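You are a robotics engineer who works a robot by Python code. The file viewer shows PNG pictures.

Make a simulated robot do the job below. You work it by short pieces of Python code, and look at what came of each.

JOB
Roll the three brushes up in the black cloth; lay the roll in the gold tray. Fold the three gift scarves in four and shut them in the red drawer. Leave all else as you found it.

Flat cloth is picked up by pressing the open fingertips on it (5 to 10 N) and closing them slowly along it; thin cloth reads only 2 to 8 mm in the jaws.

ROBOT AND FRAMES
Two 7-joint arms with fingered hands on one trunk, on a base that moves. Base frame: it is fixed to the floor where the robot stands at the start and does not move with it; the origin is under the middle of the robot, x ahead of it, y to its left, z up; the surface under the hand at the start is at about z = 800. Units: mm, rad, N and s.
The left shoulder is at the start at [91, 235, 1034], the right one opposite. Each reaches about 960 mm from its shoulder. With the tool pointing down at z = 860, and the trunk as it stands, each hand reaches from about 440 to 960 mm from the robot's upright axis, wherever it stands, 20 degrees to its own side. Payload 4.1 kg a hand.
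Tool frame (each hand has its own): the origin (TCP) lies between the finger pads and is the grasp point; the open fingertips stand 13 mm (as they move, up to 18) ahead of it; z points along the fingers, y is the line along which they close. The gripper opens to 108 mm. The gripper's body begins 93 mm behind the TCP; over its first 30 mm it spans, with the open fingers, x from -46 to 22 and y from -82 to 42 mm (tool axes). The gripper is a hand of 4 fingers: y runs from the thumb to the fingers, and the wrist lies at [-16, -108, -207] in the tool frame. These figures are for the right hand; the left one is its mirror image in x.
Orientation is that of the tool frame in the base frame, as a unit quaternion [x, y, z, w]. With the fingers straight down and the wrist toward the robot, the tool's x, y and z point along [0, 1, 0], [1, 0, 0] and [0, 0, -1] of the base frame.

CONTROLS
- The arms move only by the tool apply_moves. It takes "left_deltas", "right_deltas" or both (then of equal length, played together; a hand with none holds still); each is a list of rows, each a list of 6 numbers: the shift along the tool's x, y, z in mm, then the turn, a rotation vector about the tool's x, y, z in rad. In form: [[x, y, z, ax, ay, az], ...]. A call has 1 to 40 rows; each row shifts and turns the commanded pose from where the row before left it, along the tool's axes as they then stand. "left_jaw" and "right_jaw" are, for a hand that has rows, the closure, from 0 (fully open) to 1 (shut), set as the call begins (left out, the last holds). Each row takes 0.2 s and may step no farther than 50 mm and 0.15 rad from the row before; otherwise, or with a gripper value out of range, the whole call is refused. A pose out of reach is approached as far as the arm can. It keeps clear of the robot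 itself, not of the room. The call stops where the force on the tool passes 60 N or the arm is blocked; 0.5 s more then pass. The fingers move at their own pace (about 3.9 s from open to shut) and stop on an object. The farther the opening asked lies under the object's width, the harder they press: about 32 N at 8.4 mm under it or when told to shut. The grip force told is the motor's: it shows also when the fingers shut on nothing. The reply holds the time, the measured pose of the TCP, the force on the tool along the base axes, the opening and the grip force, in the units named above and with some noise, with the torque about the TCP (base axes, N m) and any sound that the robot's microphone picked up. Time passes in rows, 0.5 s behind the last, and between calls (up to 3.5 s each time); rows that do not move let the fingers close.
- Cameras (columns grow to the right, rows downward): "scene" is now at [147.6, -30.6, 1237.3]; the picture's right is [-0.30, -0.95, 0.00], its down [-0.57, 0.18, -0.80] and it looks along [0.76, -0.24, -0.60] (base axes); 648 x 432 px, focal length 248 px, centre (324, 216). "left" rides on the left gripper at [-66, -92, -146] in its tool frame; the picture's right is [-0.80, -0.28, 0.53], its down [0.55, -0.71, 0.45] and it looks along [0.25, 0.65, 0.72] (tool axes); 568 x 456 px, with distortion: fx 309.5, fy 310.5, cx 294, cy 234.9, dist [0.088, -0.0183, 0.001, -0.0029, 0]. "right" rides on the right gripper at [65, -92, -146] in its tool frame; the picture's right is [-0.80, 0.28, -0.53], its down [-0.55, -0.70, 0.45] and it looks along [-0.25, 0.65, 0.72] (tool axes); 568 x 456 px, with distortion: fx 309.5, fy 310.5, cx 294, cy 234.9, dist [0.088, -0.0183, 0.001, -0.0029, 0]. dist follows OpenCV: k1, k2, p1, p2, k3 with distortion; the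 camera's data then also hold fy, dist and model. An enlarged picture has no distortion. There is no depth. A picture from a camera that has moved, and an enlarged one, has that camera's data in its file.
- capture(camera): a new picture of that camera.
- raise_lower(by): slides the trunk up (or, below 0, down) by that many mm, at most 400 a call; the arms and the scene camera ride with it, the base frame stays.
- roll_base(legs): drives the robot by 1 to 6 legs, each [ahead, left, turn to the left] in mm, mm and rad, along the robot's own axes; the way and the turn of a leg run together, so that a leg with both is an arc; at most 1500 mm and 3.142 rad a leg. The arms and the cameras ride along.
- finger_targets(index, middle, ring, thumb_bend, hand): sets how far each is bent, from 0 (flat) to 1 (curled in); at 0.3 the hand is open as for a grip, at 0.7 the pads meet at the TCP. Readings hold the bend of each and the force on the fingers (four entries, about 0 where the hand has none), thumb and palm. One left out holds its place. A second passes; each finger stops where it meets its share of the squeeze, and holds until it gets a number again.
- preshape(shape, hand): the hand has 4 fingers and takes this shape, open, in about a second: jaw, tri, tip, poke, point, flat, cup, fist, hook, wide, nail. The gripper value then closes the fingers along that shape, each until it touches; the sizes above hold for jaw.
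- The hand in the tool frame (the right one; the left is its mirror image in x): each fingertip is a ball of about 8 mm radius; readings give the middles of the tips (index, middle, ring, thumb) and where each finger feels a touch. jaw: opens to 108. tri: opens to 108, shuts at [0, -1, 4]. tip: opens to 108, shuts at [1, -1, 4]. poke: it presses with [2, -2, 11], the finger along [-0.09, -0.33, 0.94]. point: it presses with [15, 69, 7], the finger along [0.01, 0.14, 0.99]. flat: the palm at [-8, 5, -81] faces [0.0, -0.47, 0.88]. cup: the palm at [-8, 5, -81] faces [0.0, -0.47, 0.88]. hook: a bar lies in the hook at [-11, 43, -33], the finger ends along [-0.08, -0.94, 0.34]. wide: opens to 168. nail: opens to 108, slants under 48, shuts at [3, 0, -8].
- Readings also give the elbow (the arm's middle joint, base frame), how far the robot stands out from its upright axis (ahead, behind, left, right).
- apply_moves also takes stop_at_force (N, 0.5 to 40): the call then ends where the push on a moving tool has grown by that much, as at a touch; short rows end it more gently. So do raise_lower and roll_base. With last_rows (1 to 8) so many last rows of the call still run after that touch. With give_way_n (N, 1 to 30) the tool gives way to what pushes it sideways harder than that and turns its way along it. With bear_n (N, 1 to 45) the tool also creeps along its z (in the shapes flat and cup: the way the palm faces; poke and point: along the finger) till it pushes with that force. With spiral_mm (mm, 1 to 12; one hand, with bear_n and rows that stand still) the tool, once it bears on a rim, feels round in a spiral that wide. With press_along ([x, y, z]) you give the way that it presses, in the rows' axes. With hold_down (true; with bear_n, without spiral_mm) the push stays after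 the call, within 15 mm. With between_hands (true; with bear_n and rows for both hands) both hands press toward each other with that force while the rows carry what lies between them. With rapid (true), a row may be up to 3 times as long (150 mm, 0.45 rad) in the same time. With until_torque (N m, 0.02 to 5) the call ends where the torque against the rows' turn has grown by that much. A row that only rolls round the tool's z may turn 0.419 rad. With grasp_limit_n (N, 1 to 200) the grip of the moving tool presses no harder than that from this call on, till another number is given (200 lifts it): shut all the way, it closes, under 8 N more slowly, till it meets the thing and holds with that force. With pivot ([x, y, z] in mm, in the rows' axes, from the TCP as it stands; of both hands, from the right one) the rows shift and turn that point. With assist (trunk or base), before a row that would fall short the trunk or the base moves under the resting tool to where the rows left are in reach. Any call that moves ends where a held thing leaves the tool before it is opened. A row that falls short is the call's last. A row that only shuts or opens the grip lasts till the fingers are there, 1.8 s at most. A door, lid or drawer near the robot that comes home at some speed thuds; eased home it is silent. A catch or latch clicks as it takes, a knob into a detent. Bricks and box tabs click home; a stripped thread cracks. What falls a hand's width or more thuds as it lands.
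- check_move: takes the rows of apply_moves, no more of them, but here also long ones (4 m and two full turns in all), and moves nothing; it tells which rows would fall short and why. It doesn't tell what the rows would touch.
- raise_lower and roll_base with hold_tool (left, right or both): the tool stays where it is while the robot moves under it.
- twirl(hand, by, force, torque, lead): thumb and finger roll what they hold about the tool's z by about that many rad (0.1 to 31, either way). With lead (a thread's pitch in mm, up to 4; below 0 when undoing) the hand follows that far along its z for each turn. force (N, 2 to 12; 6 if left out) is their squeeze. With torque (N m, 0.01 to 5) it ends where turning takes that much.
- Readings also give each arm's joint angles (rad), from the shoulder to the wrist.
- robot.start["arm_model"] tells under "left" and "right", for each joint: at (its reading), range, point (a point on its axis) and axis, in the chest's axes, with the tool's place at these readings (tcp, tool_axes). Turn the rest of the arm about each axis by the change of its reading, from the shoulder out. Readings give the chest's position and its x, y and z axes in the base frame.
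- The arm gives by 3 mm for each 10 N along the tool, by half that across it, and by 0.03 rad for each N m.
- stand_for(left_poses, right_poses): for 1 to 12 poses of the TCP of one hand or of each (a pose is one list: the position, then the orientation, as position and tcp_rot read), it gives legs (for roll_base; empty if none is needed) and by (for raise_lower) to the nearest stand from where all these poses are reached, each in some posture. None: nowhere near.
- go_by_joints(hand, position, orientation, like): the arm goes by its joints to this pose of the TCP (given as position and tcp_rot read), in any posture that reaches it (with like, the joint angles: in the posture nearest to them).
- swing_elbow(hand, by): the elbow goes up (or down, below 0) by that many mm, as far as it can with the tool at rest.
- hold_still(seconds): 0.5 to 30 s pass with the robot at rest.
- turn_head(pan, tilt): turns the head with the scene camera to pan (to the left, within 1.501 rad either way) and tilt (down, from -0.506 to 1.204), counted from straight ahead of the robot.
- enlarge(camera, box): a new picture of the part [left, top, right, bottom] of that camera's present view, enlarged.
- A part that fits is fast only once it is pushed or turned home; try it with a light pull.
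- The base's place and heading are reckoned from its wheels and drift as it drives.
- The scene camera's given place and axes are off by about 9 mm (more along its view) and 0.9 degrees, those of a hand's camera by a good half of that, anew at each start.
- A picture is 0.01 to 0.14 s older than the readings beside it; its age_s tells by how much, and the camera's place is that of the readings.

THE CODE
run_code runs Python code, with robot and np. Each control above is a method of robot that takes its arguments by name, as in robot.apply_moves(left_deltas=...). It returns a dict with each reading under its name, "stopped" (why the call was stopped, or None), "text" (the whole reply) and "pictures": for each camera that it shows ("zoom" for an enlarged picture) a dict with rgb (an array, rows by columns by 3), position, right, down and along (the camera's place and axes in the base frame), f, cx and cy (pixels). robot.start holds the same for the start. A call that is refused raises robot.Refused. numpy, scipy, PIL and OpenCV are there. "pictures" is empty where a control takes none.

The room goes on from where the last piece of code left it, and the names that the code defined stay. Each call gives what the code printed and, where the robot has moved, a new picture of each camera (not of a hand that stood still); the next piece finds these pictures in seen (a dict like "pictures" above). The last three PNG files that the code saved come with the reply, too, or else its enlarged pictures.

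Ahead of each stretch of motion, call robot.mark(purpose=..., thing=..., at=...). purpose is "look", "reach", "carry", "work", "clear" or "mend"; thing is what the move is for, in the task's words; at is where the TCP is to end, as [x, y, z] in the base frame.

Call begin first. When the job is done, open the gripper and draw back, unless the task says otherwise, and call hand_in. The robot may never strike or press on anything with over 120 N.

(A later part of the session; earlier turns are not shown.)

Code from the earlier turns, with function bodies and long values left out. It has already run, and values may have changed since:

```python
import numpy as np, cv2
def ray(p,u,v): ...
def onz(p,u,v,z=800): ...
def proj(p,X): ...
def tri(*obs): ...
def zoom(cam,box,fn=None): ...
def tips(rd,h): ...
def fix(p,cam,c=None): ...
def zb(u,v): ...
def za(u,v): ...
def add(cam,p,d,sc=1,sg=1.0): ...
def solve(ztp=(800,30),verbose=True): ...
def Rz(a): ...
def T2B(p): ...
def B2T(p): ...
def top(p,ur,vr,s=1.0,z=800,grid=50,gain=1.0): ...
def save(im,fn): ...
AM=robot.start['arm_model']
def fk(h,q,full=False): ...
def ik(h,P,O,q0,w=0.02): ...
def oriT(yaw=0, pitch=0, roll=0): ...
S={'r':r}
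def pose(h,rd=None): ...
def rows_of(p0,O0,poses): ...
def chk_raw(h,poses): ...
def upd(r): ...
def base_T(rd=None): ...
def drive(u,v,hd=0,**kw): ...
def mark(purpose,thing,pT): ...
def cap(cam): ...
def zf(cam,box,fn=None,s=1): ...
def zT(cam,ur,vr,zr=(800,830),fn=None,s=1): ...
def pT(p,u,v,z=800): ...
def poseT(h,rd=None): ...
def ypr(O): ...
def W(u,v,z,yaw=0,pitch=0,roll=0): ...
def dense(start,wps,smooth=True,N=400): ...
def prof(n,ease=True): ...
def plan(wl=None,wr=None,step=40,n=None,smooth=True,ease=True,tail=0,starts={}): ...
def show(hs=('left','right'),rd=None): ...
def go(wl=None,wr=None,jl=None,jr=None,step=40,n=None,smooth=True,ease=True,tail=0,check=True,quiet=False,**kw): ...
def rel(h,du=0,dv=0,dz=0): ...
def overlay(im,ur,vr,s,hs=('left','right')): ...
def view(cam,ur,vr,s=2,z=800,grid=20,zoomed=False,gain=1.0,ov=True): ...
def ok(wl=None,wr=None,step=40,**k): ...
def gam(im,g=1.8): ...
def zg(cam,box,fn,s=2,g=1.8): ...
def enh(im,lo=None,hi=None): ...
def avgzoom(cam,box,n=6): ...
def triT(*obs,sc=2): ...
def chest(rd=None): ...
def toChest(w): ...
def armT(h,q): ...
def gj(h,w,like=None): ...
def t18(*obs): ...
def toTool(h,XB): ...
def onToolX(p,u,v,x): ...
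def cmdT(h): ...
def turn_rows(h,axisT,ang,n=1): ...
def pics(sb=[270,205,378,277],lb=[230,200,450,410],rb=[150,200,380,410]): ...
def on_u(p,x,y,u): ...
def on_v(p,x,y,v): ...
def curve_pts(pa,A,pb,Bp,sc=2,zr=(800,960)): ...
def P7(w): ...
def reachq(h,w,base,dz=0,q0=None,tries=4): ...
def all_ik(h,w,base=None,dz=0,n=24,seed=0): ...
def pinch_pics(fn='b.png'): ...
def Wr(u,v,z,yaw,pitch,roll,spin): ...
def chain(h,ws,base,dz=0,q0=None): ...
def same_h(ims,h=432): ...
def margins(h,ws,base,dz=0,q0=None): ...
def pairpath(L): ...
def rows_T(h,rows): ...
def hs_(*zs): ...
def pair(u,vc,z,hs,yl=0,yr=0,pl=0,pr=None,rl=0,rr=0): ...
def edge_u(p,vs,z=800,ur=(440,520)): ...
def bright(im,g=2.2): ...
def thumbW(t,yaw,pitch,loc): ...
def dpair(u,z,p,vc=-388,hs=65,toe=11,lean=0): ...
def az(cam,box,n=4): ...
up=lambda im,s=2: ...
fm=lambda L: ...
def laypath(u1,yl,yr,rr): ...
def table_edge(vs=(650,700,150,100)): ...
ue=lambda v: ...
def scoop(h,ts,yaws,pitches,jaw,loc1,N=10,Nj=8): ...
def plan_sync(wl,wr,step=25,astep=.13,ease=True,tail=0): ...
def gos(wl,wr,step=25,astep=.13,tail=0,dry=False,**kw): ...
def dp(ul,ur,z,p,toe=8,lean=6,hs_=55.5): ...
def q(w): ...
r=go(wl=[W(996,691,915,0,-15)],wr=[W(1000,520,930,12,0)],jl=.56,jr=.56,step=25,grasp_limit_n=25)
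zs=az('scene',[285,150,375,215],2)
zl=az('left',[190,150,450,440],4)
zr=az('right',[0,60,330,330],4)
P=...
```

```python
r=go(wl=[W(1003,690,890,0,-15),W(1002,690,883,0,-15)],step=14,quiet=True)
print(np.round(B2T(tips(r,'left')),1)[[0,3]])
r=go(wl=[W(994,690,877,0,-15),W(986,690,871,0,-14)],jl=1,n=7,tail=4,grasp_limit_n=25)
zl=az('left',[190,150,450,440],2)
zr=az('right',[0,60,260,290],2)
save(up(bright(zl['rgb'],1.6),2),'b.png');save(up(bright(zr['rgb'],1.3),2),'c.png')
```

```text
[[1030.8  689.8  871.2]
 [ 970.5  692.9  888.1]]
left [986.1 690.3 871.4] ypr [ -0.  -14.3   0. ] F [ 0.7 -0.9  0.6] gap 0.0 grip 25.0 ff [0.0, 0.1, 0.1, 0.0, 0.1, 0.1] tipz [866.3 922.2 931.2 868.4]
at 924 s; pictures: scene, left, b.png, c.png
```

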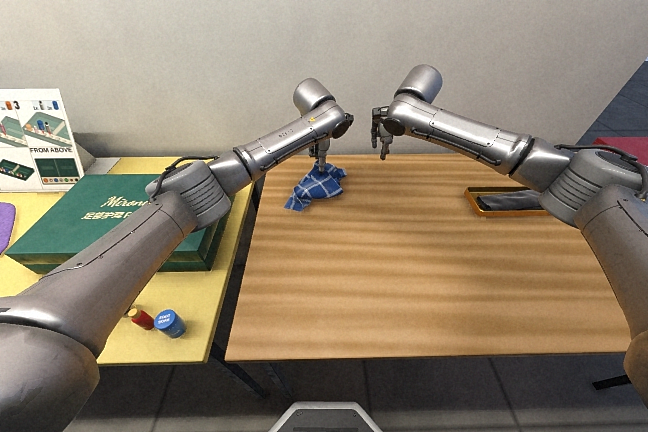

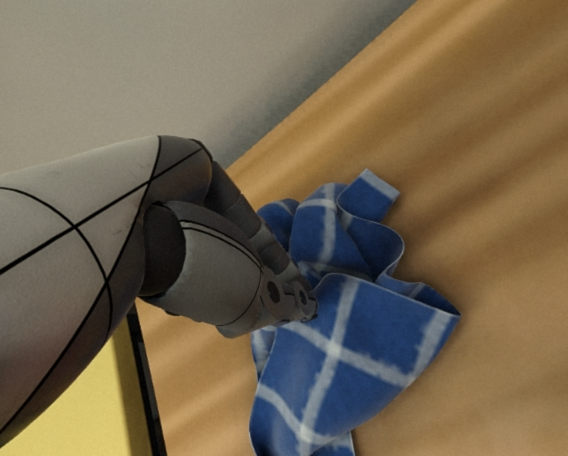

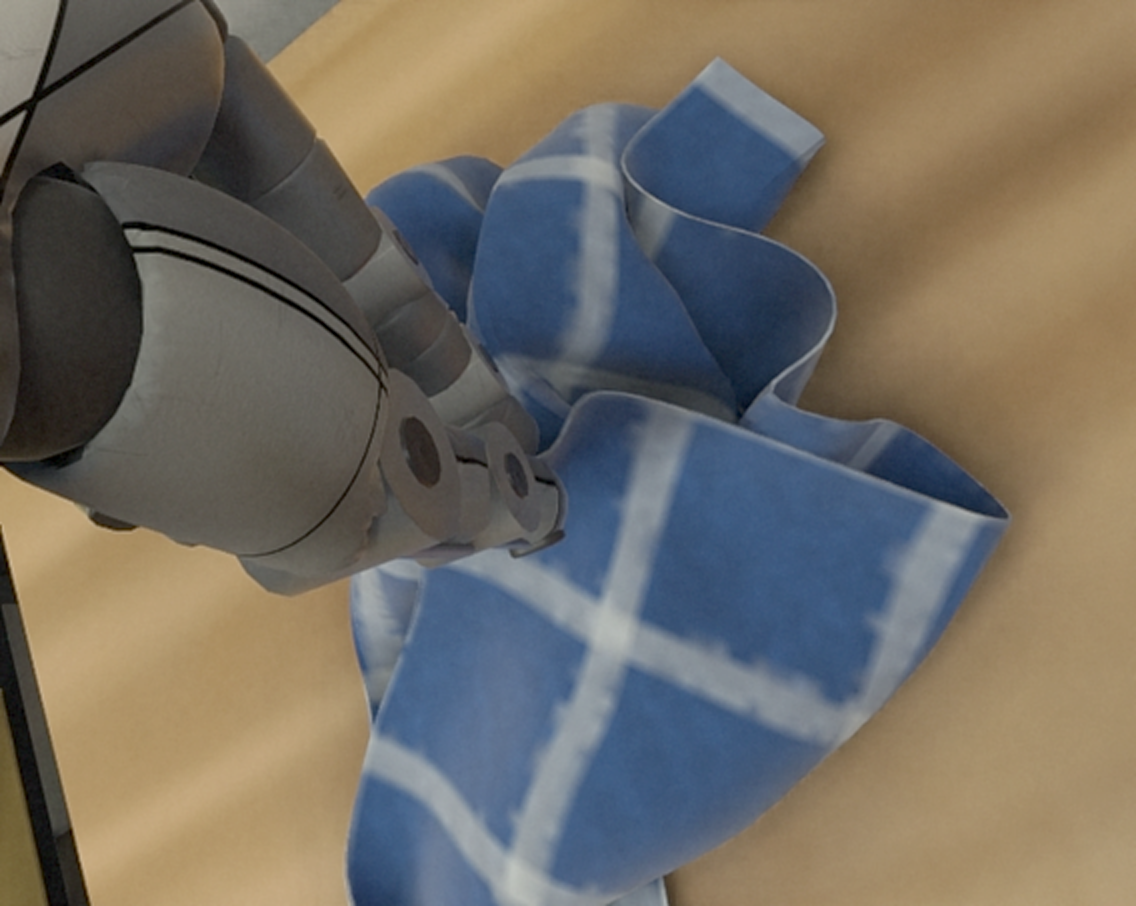

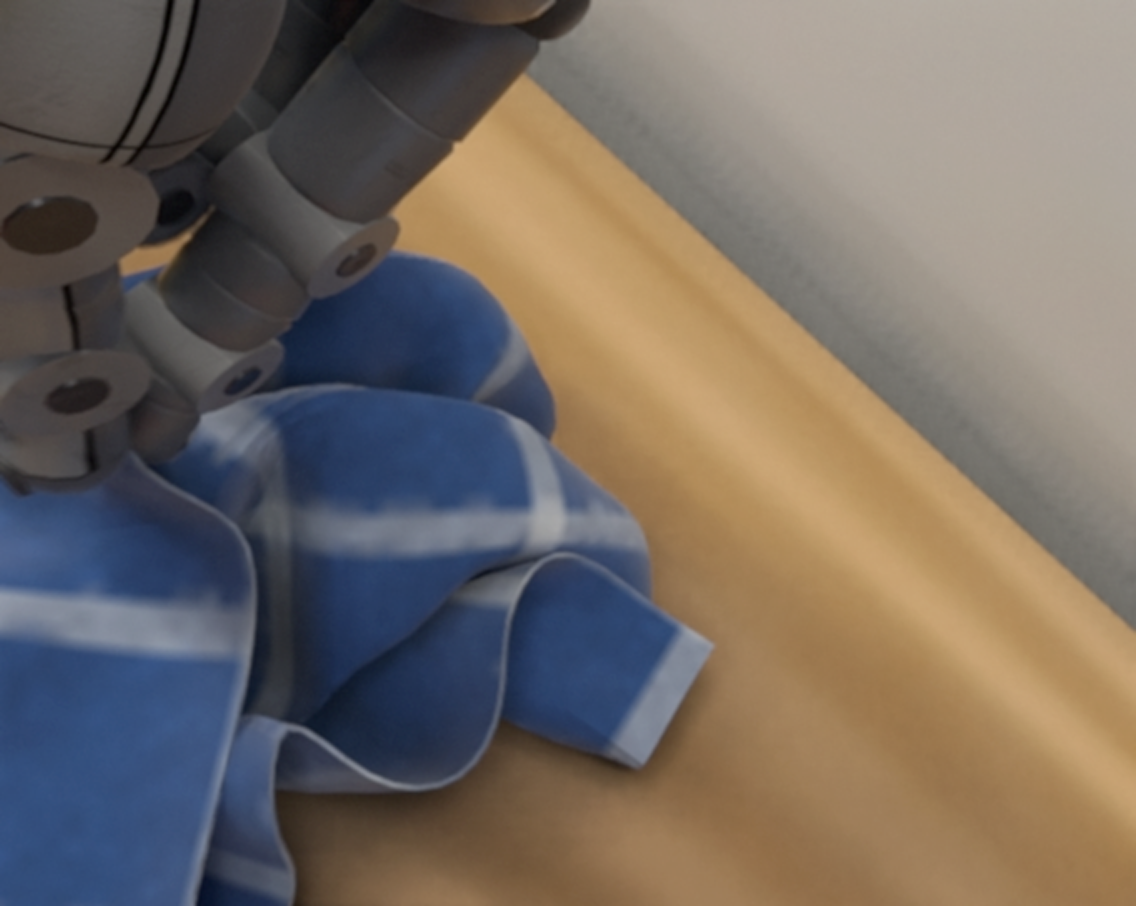

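```python
a=az('right',[0,140,90,230],4);b=az('left',[265,265,355,345],4);c=az('scene',[305,155,340,185],4)
save(np.hstack([bright(a['rgb'],1.7),bright(b['rgb'],1.9)]),'a.png');save(up(bright(c['rgb'],1.6),1.5),'b.png')
print(S['r']['text'])
```

```text
time: 924.0
left_position: [1142.9, 377.8, 871.4]
left_tcp_rot: [0.796, 0.592, -0.074, -0.1]
left_ft_force: [0.4, -1.1, 0.6]
left_mean force: [0.76, -1.7, 0.02]
left_moment: [0.29, 0.2, -0.03]
left_finger_gap: 0.0
left_grasp_force: 25.0
left_shape: tip
left_bend: [0.68, 0.93, 0.95, 0.7]
left_finger forces: [0.0, 0.1, 0.1, 0.0, 0.1, 0.1]
left_fingertips: [[-1.8, 3.5, 4.4], [9.6, -4.0, -51.4], [26.5, -8.2, -59.6], [-0.9, -8.4, 5.2]]
left_joint angles: [1.25, 0.29, -0.916, 1.098, 0.819, -1.47, 0.911]
left_elbow: [891.0, 684.0, 1048.0]
right_position: [1107.7, 210.5, 929.0]
right_tcp_rot: [0.737, 0.676, -0.002, -0.001]
right_ft_force: [-3.4, -1.6, 1.6]
right_mean force: [-3.34, -1.51, 1.49]
right_moment: [0.18, -0.46, 0.07]
right_finger_gap: 46.9
right_grasp_force: 0.1
right_shape: tip
right_bend: [0.52, 0.93, 0.95, 0.54]
right_finger forces: [0.0, 0.0, 0.0, 0.0, 0.0, 0.1]
right_fingertips: [[-0.3, 30.9, 3.9], [-9.3, -3.7, -51.0], [-26.8, -7.2, -59.7], [-2.8, -31.9, 3.4]]
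right_joint angles: [1.215, 0.754, -1.049, 1.506, 0.935, -1.183, 0.815]
right_elbow: [680.0, 78.0, 1091.0]
left joints allow a turn about the tool's z of: [1.047, -0.524]
trunk travel left (down, up): [-647.0, 293.0]
robot x, y, heading: [379.7, 586.1, -0.293]
stands out: [860.0, 290.0, 320.0, 480.0]
chest position: [388.7, 584.8, 1139.9]
chest axes: [[0.9585, -0.2849, -0.0055], [0.285, 0.9585, 0.0008], [0.0051, -0.0023, 1.0]]
head pan, tilt: [0.002, 0.799]
at 924 s; pictures: a.png, b.png
```

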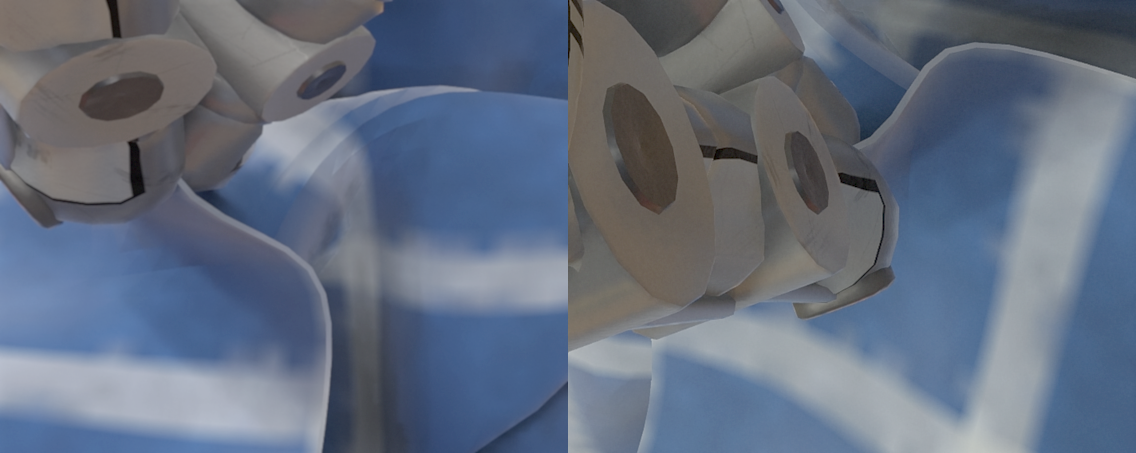

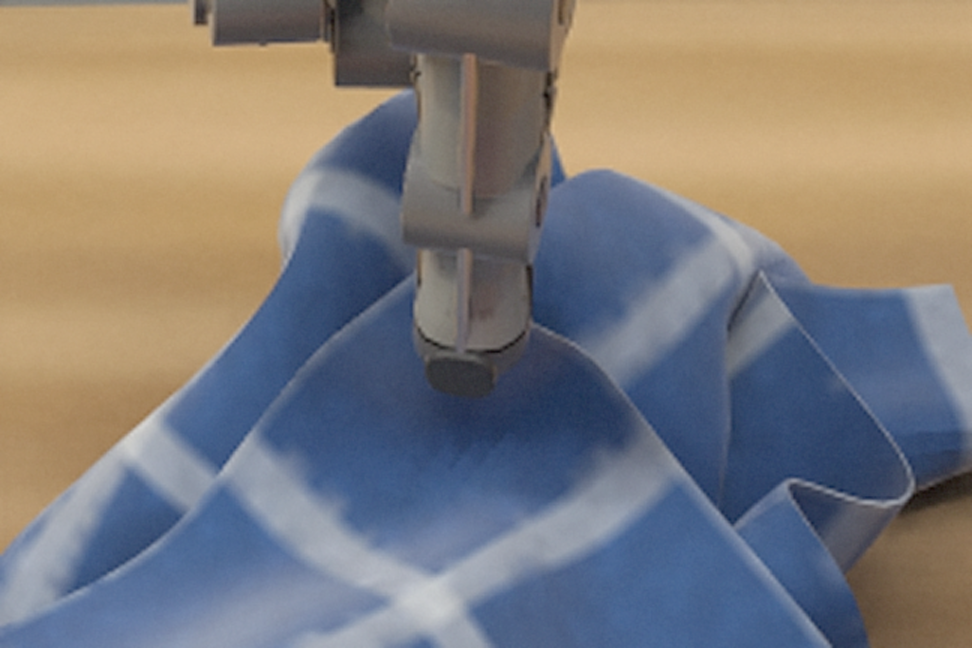

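```python
mark('work','blue scarf, lift the first corner',(968,755,905))
r=go(wl=[W(981,700,888,-4,-11),W(968,755,905,-15,0)],step=14)
print(r['left_fingertips'])
zs=az('scene',[285,150,375,215],2)
zl=az('left',[230,120,500,410],2)
zr=az('right',[0,60,260,330],3)
save(up(bright(zs['rgb'],1.4),2),'a.png');save(up(bright(zl['rgb'],1.6),2),'b.png');save(up(bright(zr['rgb'],1.3),2),'c.png')
```

```text
left [968.1 755.  905. ] ypr [-15.3   0.2   0.1] F [-0.  -2.3  0.5] gap 0.0 grip 25.1 ff [0.0, 0.0, 0.0, 0.0, 0.0, 0.0] tipz [901.3 967.9 975.9 901.1]
[[-2.2, 1.9, 3.7], [8.8, -3.0, -62.9], [27.4, -3.6, -70.8], [-0.8, -7.6, 3.9]]
at 927 s; pictures: scene, left, a.png, b.png, c.png
```

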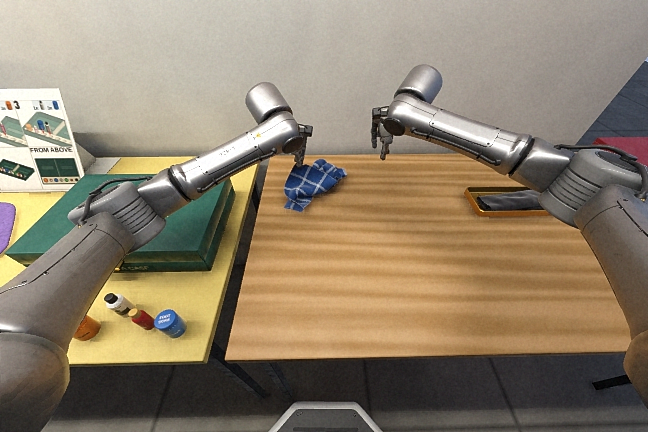

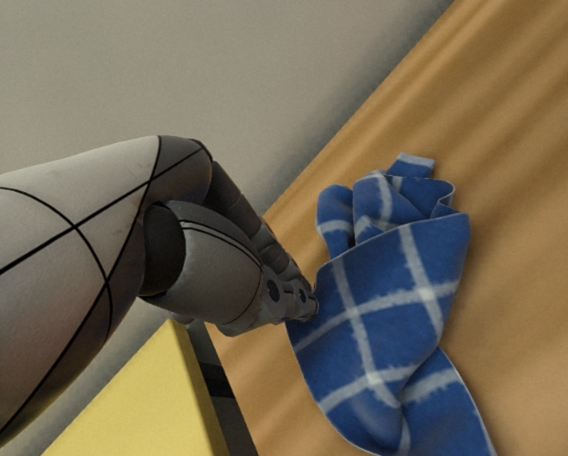

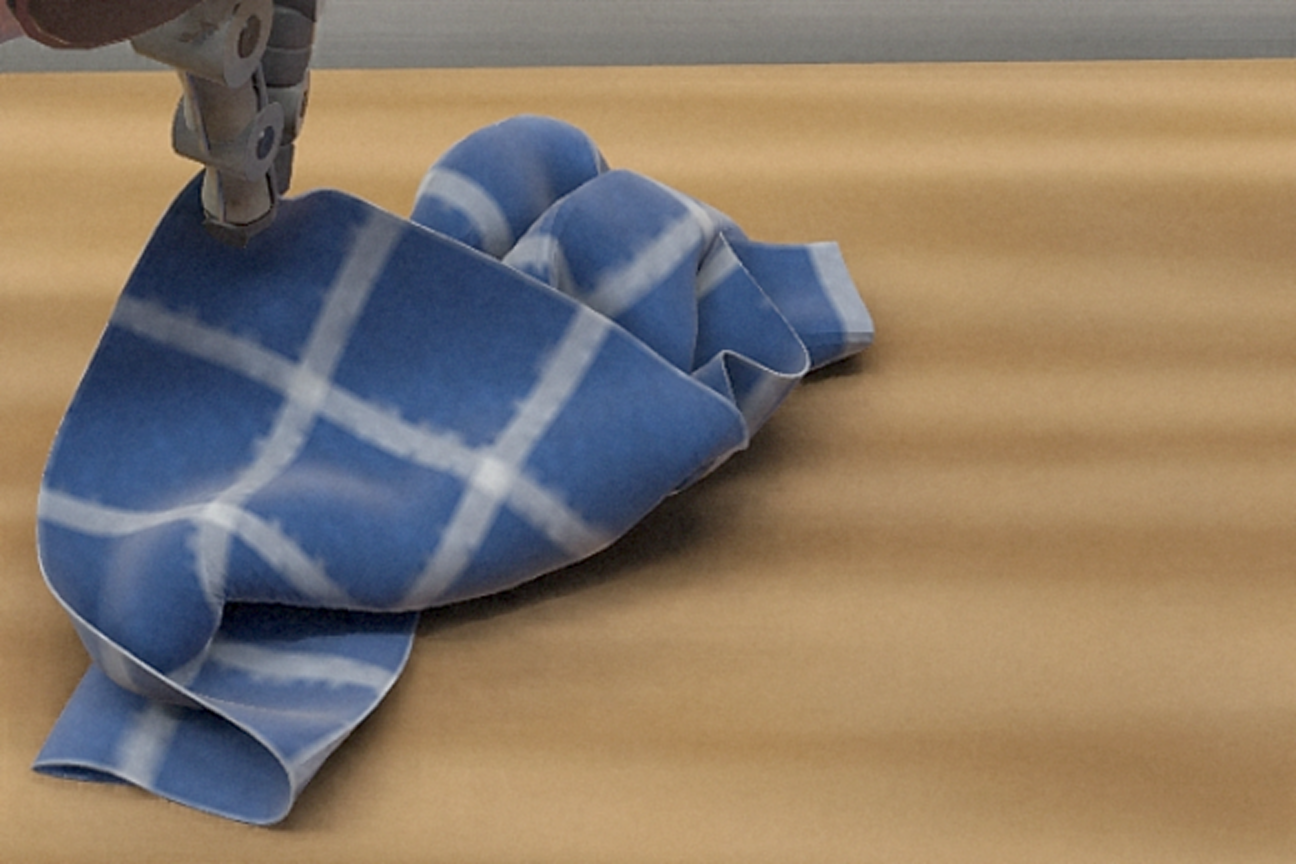

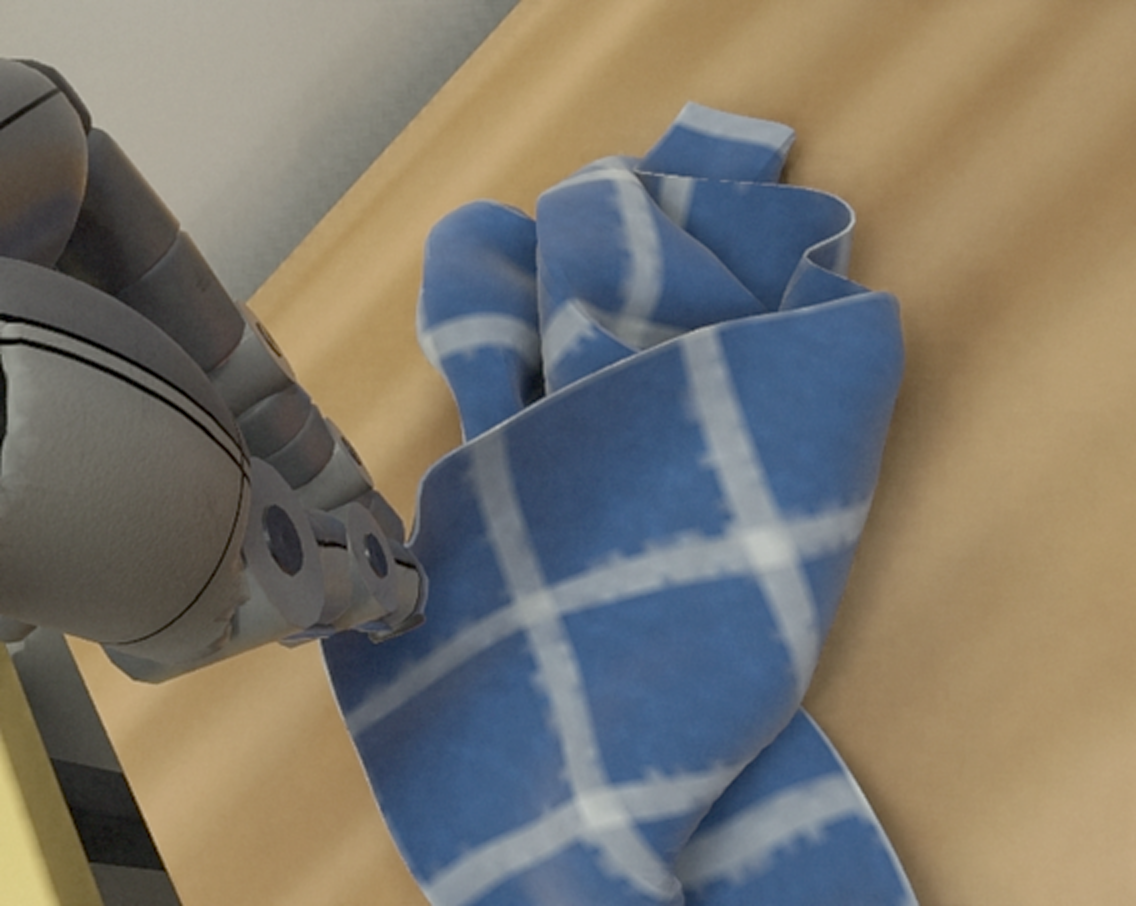

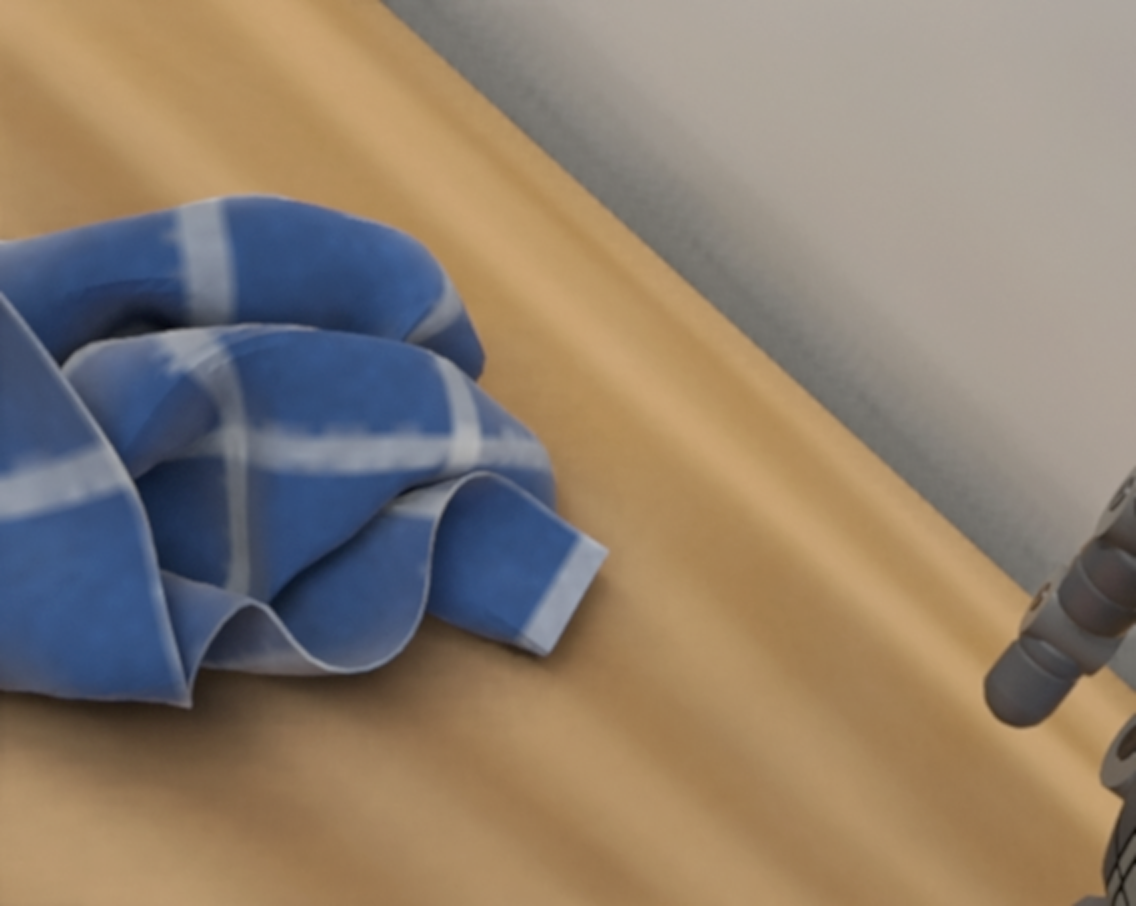

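```python
for px in [(553,500),(548,460),(500,400)]:
    print(px,[np.round(pT(zr,px[0]/2,px[1]/2,z)) for z in (805,820,835)])
print('C',triT((zs,836,243),(zl,688,102),(zr,608,550)),triT((zl,688,102),(zr,608,550)))
print('C2',triT((zs,873,333),(zl,795,130),(zr,548,655)),triT((zl,795,130),(zr,548,655)))
print('zig2',triT((zs,808,368),(zl,853,215),(zr,370,668)))
mark('reach','blue scarf, far right corner',(1028,616,821))
r=go(wr=[W(1025,590,890,18,-6),W(1036,617,858,20,-10)],step=28)
print(np.round(B2T(tips(r,'right')),1)[[0,3]])
zs=az('scene',[315,150,365,195],2)
zl=az('left',[350,110,500,260],3)
zr=az('right',[130,190,390,440],3)
save(up(bright(zs['rgb'],1.4),2),'a.png');save(up(bright(zl['rgb'],1.6),2),'b.png');save(up(bright(zr['rgb'],1.3),2),'c.png')
```

```text
(553, 500) [array([1066.,  638.,  805.]), array([1057.,  634.,  820.]), array([1048.,  631.,  835.])]
(548, 460) [array([1075.,  648.,  805.]), array([1065.,  644.,  820.]), array([1055.,  639.,  835.])]
(500, 400) [array([1079.,  670.,  805.]), array([1069.,  665.,  820.]), array([1059.,  659.,  835.])]
C (array([1055.6,  613.9,  820.8]), [0.9, 0.4, 1.1]) (array([1054.8,  614.3,  822.5]), [0.4, 0.4])
C2 (array([1025.7,  604.9,  814.2]), [0.5, 0.5, 0.3]) (array([1025.3,  605. ,  815.4]), [0.0, 0.0])
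zig2 (array([986.6, 625.1, 832.1]), [1.0, 2.0, 1.3])
right [1035.9  616.4  858.6] ypr [ 20.1 -10.   -0.1] F [-1.6 -2.2  0.8] gap 46.9 grip 0.1 ff [0.0, 0.0, 0.0, 0.0, 0.1, 0.0] tipz [849.4 909.5 918.7 860.8]
[[1063.9  626.3  849.4]
 [1006.8  602.7  860.8]]
at 930 s; pictures: scene, right, a.png, b.png, c.png
```

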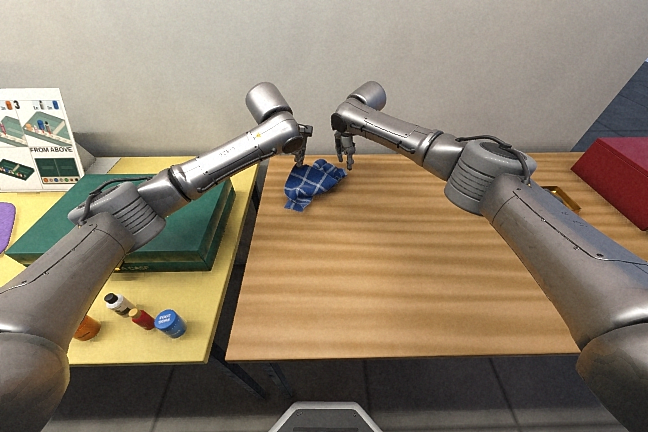

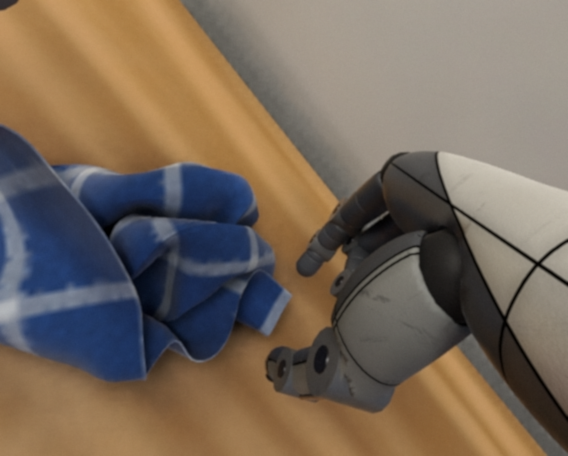

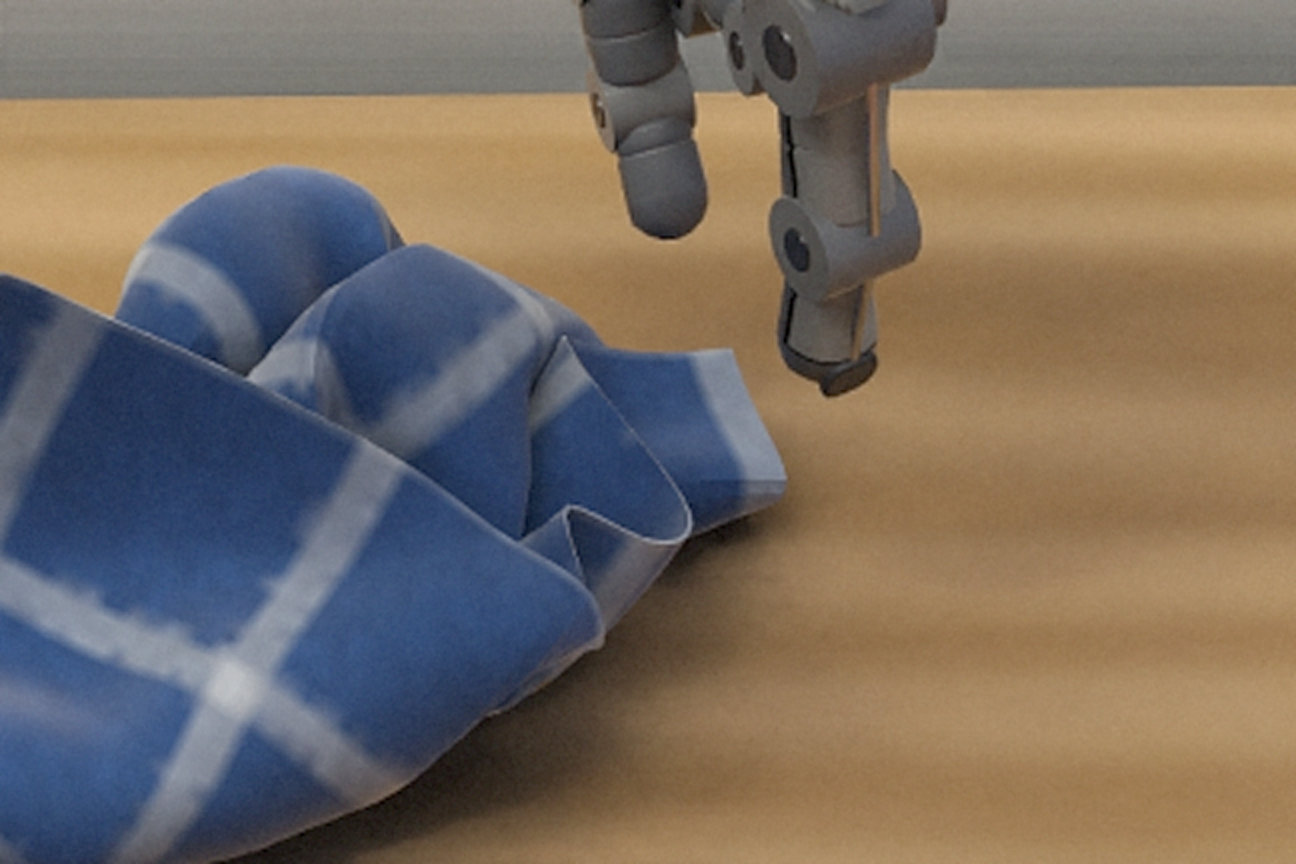

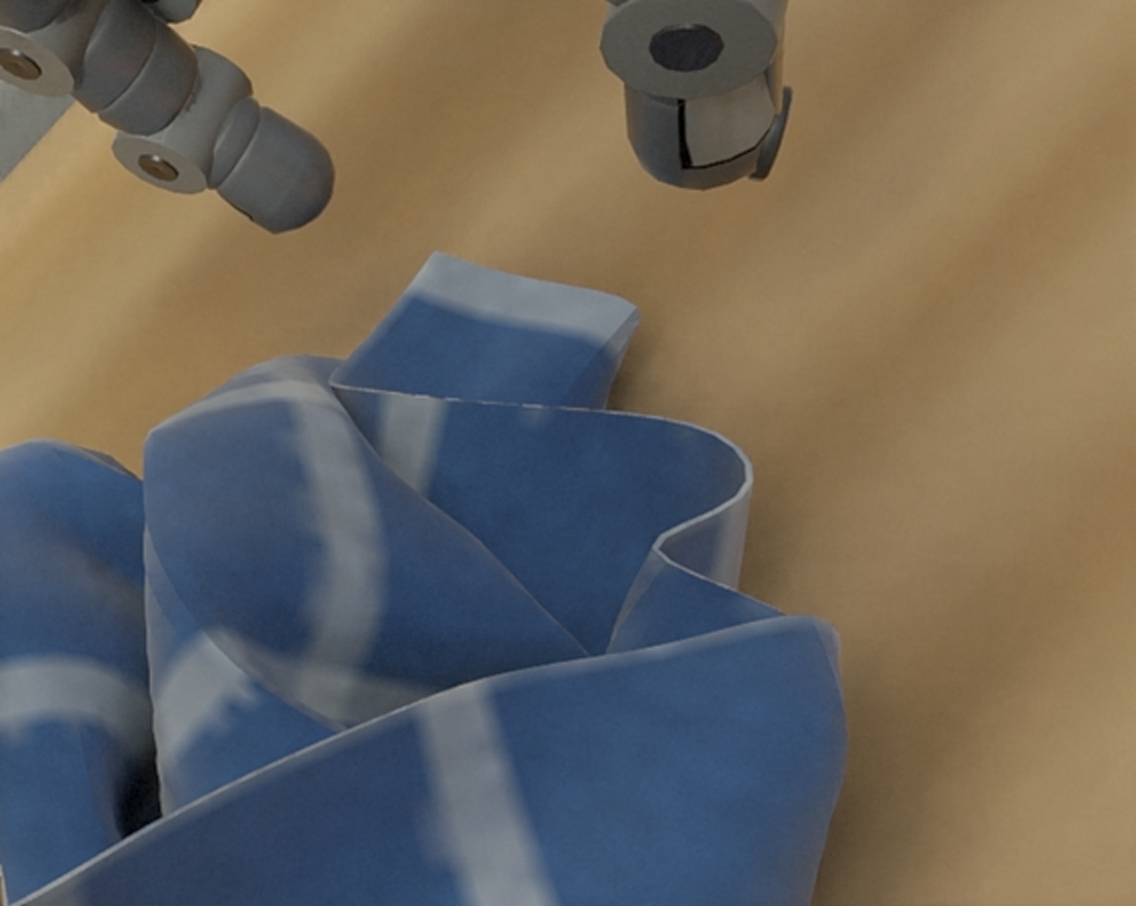

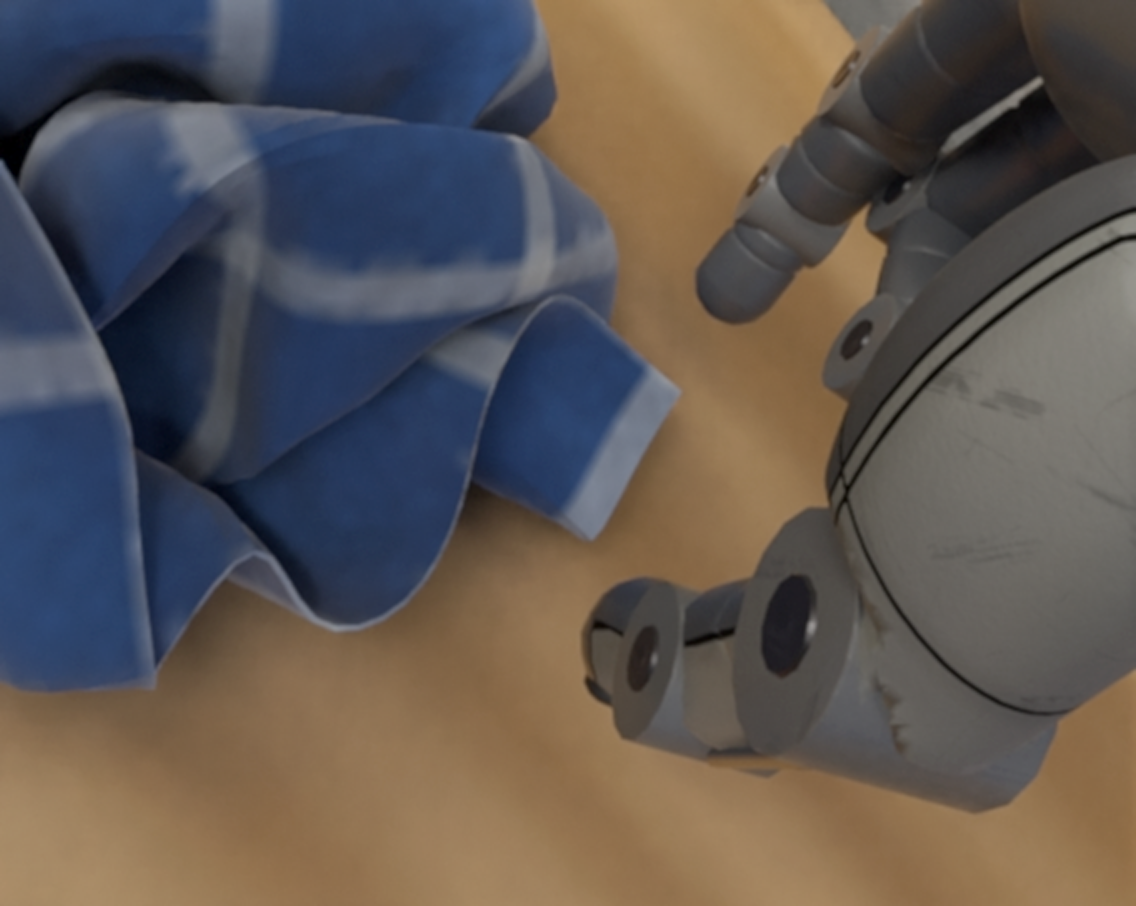

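```python
P={'C':((731,350),(437,252),(680,392)),'C2':((786,482),(638,308),(592,540)),'idx':((666,200),(284,182),(735,285)),'th':((826,345),(690,130),None),
'peak':((566,338),(332,382),(555,297)),'zig2':((689,525),(750,478),(345,630))}
for k,obs in P.items():
    o=[(z,*a) for z,a in zip((zs,zl,zr),obs) if a]
    print(k,triT(*o), triT(*o[-2:]) if len(o)==3 else '',triT(o[0],o[-1]))
print([np.round(pT(zr,612/2,315/2,z)) for z in (805,815,825)])
```

```text
C (array([1057.2,  612.7,  819. ]), [0.4, 0.6, 0.4]) (array([1057.9,  612.1,  818. ]), [0.4, 0.4]) (array([1057.9,  612.8,  818.4]), [0.2, 0.2])
C2 (array([1027.5,  603.8,  812.1]), [0.5, 0.4, 0.3]) (array([1028.1,  603.2,  811.1]), [0.2, 0.2]) (array([1027.9,  603.9,  811.8]), [0.3, 0.3])
idx (array([1065.3,  625.4,  845.6]), [0.5, 0.5, 0.4]) (array([1066.1,  624.9,  844.8]), [0.3, 0.3]) (array([1066.1,  625.5,  845. ]), [0.3, 0.3])
th (array([1009.9,  601.2,  854.9]), [0.5, 0.5])  (array([1009.9,  601.2,  854.9]), [0.5, 0.5])
peak (array([1043. ,  643.4,  831.9]), [0.4, 0.8, 0.5]) (array([1042.7,  643.3,  832.6]), [0.6, 0.6]) (array([1043.9,  643.7,  830.9]), [0.0, 0.0])
zig2 (array([982.4, 626.9, 836. ]), [2.4, 1.8, 0.8]) (array([983. , 627.1, 832.7]), [0.0, 0.0]) (array([982.4, 626.3, 837.3]), [1.5, 1.5])
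[array([1064.,  631.,  805.]), array([1059.,  632.,  815.]), array([1054.,  634.,  825.])]
at 930 s; pictures: none, as the robot has not moved
```

```python
r=go(wr=[W(1040,613,835,20,-10),W(1039.5,613,823,20,-10)],step=14,quiet=True)
print(np.round(B2T(tips(r,'right')),1)[[0,3]])
r=go(wr=[W(1031,614.5,822,20,-8),W(1025,616,821,20,-4)],jr=1,n=6,tail=5,grasp_limit_n=25)
print(r['right_fingertips'])
zs=az('scene',[315,150,365,195],2)
zl=az('left',[350,110,500,260],2)
zr=az('right',[170,230,350,410],2)
save(up(bright(zs['rgb'],1.4),1.5),'a.png');save(np.hstack([bright(zl['rgb'],1.6),bright(zr['rgb'],1.4)]),'b.png')
```

```text
[[1067.9  623.5  813.9]
 [1010.7  600.   825.3]]
right [1023.7  615.9  821.8] ypr [20.1 -4.   0.4] F [-2.2 -2.   2.7] gap 0.0 grip 17.5 ff [0.0, 0.0, 0.0, 0.0, 0.0, 0.1] tipz [816.1 872.9 881.7 819.2]
[[2.3, 4.8, 5.4], [-9.3, -3.7, -51.0], [-26.8, -7.2, -59.7], [0.9, -9.3, 3.3]]
at 934 s; pictures: scene, right, a.png, b.png
```

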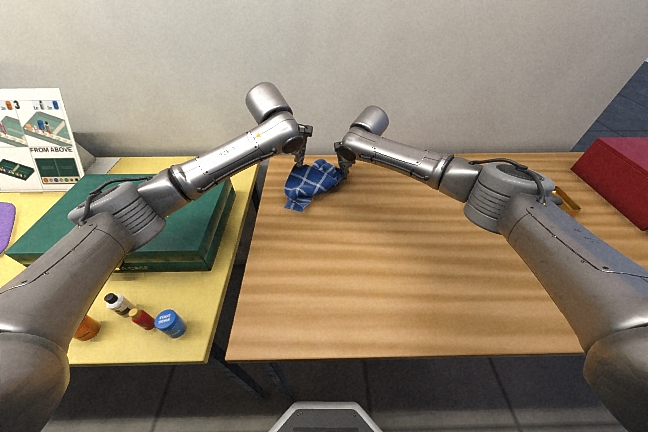

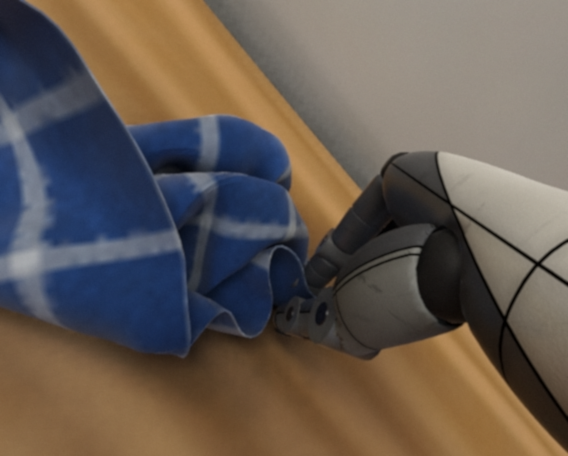

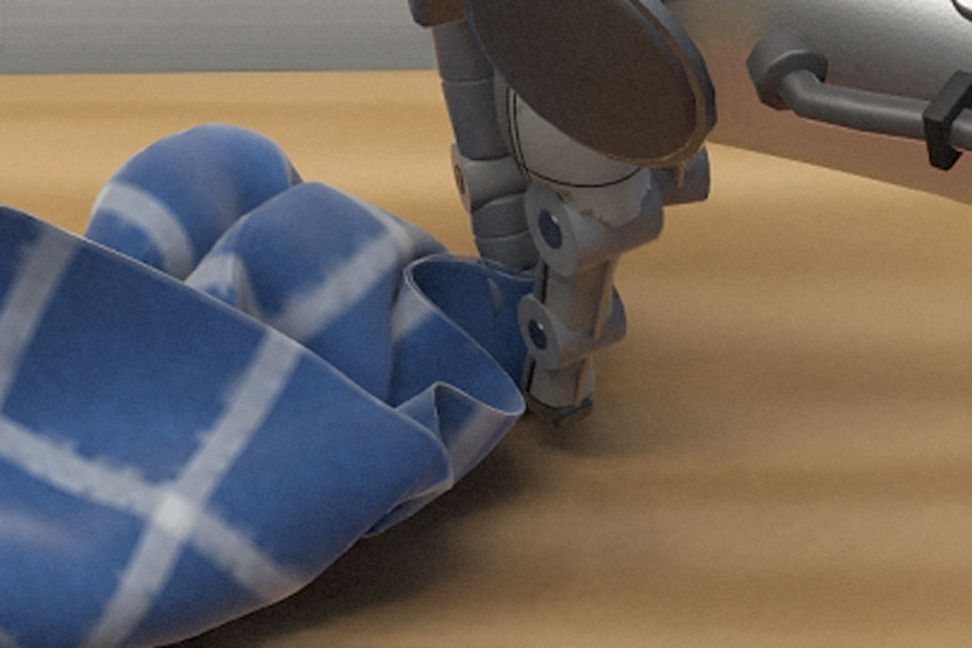

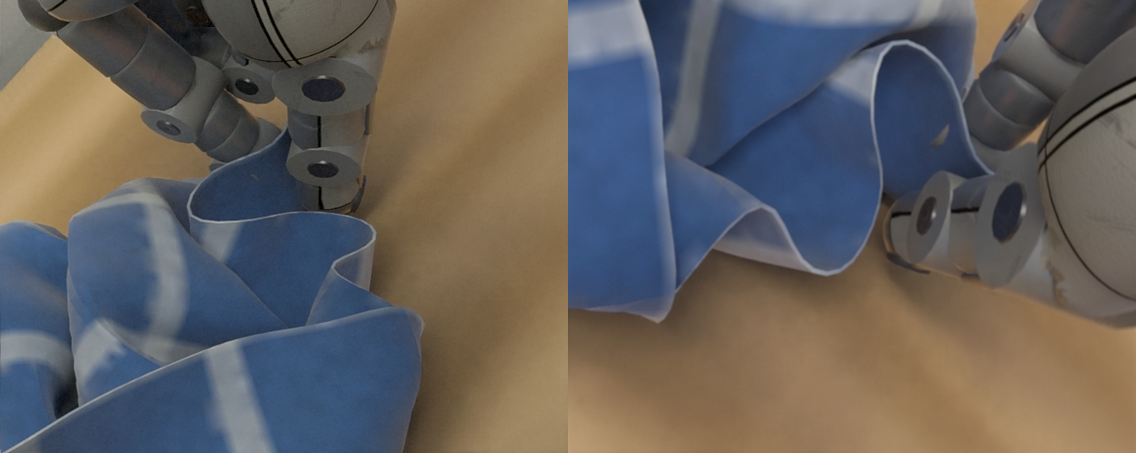

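```python
mark('work','blue scarf, lift by two corners',(975,545,915))
r=go(wr=[W(1020,608,845,20,-2),W(995,570,890,16,0),W(975,545,915,14,0)],step=18)
print(r['right_fingertips'])
zs=az('scene',[270,135,400,225],2)
zr=az('right',[170,230,400,440],2)
save(up(bright(zs['rgb'],1.4),2),'a.png');save(up(bright(zr['rgb'],1.4),1.5),'b.png')
```

```text
right [974.3 544.5 914.8] ypr [13.9 -0.   0. ] F [-1.8 -2.5  1.9] gap 0.0 grip 24.7 ff [0.1, 0.0, 0.0, 0.0, 0.0, 0.0] tipz [910.9 977.9 985.6 911.4]
[[1.8, 3.0, 3.9], [-8.6, -3.1, -63.1], [-28.0, -4.1, -70.8], [1.1, -6.8, 3.4]]
at 937 s; pictures: scene, right, a.png, b.png
```

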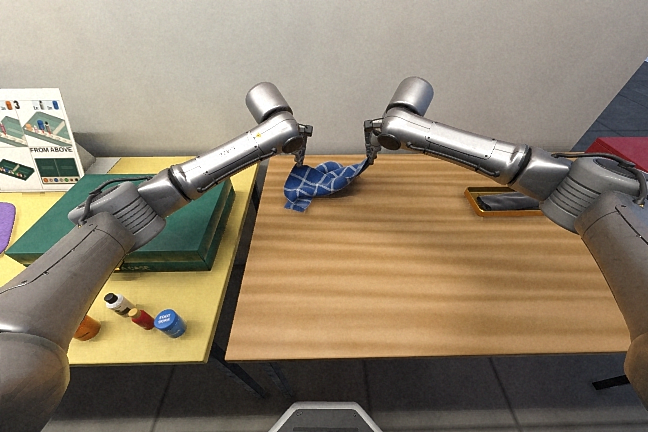

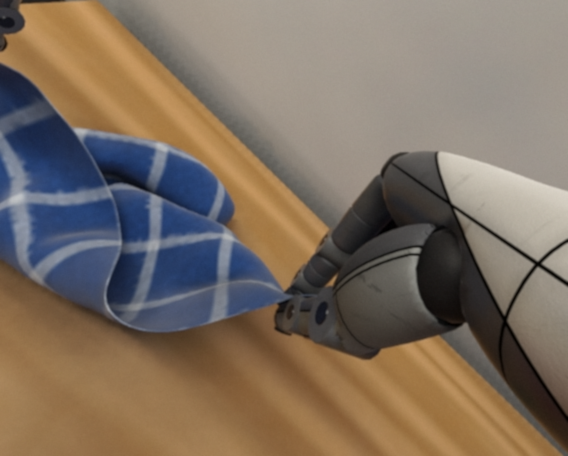

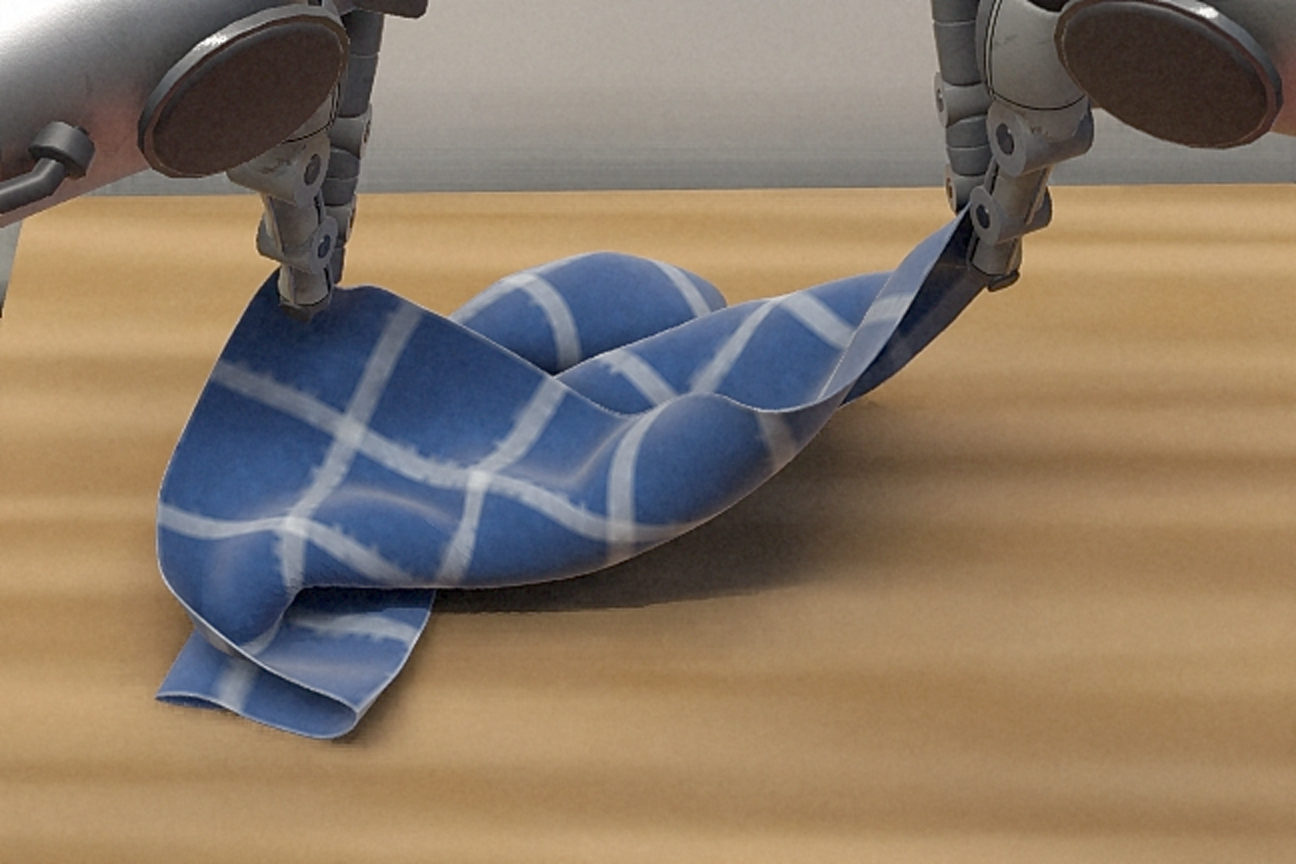

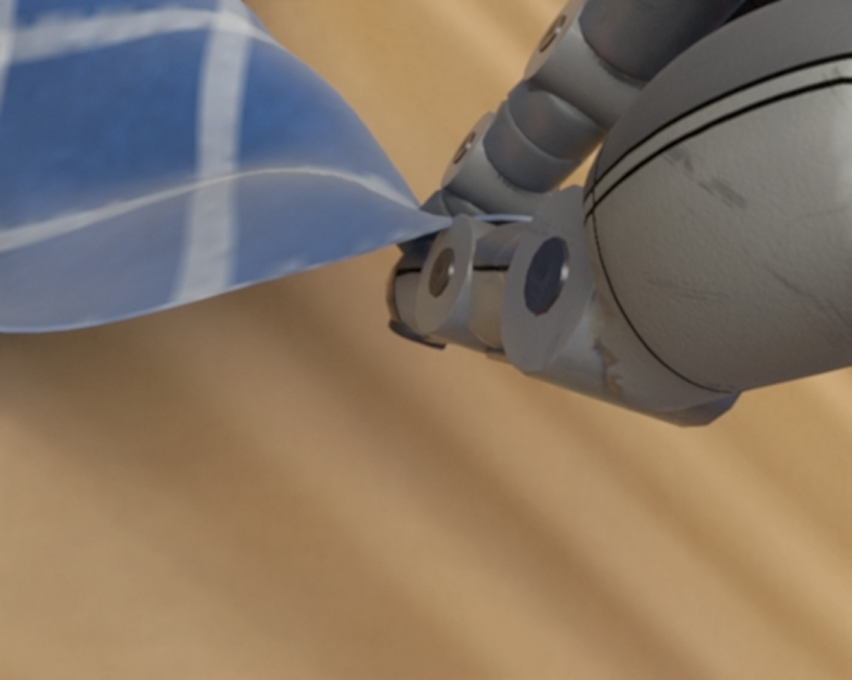

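```python
wl=[W(962,755,960,-10,2,-8),W(952,750,1060,-4,6,-18),W(945,745,1150,0,10,-22)]
wr=[W(968,510,965,8,2,0),W(954,475,1060,3,6,0),W(945,460,1150,0,10,0)]
r=gos(wl,wr,step=30)
print(r['left_elbow'],r['right_elbow'])
z=az('scene',[240,60,450,240],2);save(up(bright(z['rgb'],1.3),2),'a.png')
```

```text
12 rows; sep 215 285 every row is in reach
left [ 944.3  745.4 1149.7] ypr [  0.1  10.1 -22.2] F [-0.5 -1.1 -1.2] gap 0.0 grip 25.1 ff [0.0, 0.0, 0.0, 0.1, 0.0, 0.1] tipz [1147.5 1203.2 1203.4 1145.1]
right [ 944.7  461.  1148.8] ypr [ 0.1 10.1 -0.1] F [-2.9 -1.6  0.7] gap 0.0 grip 24.6 ff [0.0, 0.0, 0.0, 0.0, 0.0, 0.1] tipz [1145.5 1210.4 1217.8 1144.3]
None
[915.0, 818.0, 1094.0] [631.0, 29.0, 1189.0]
at 941 s; pictures: scene, right, left, a.png
```

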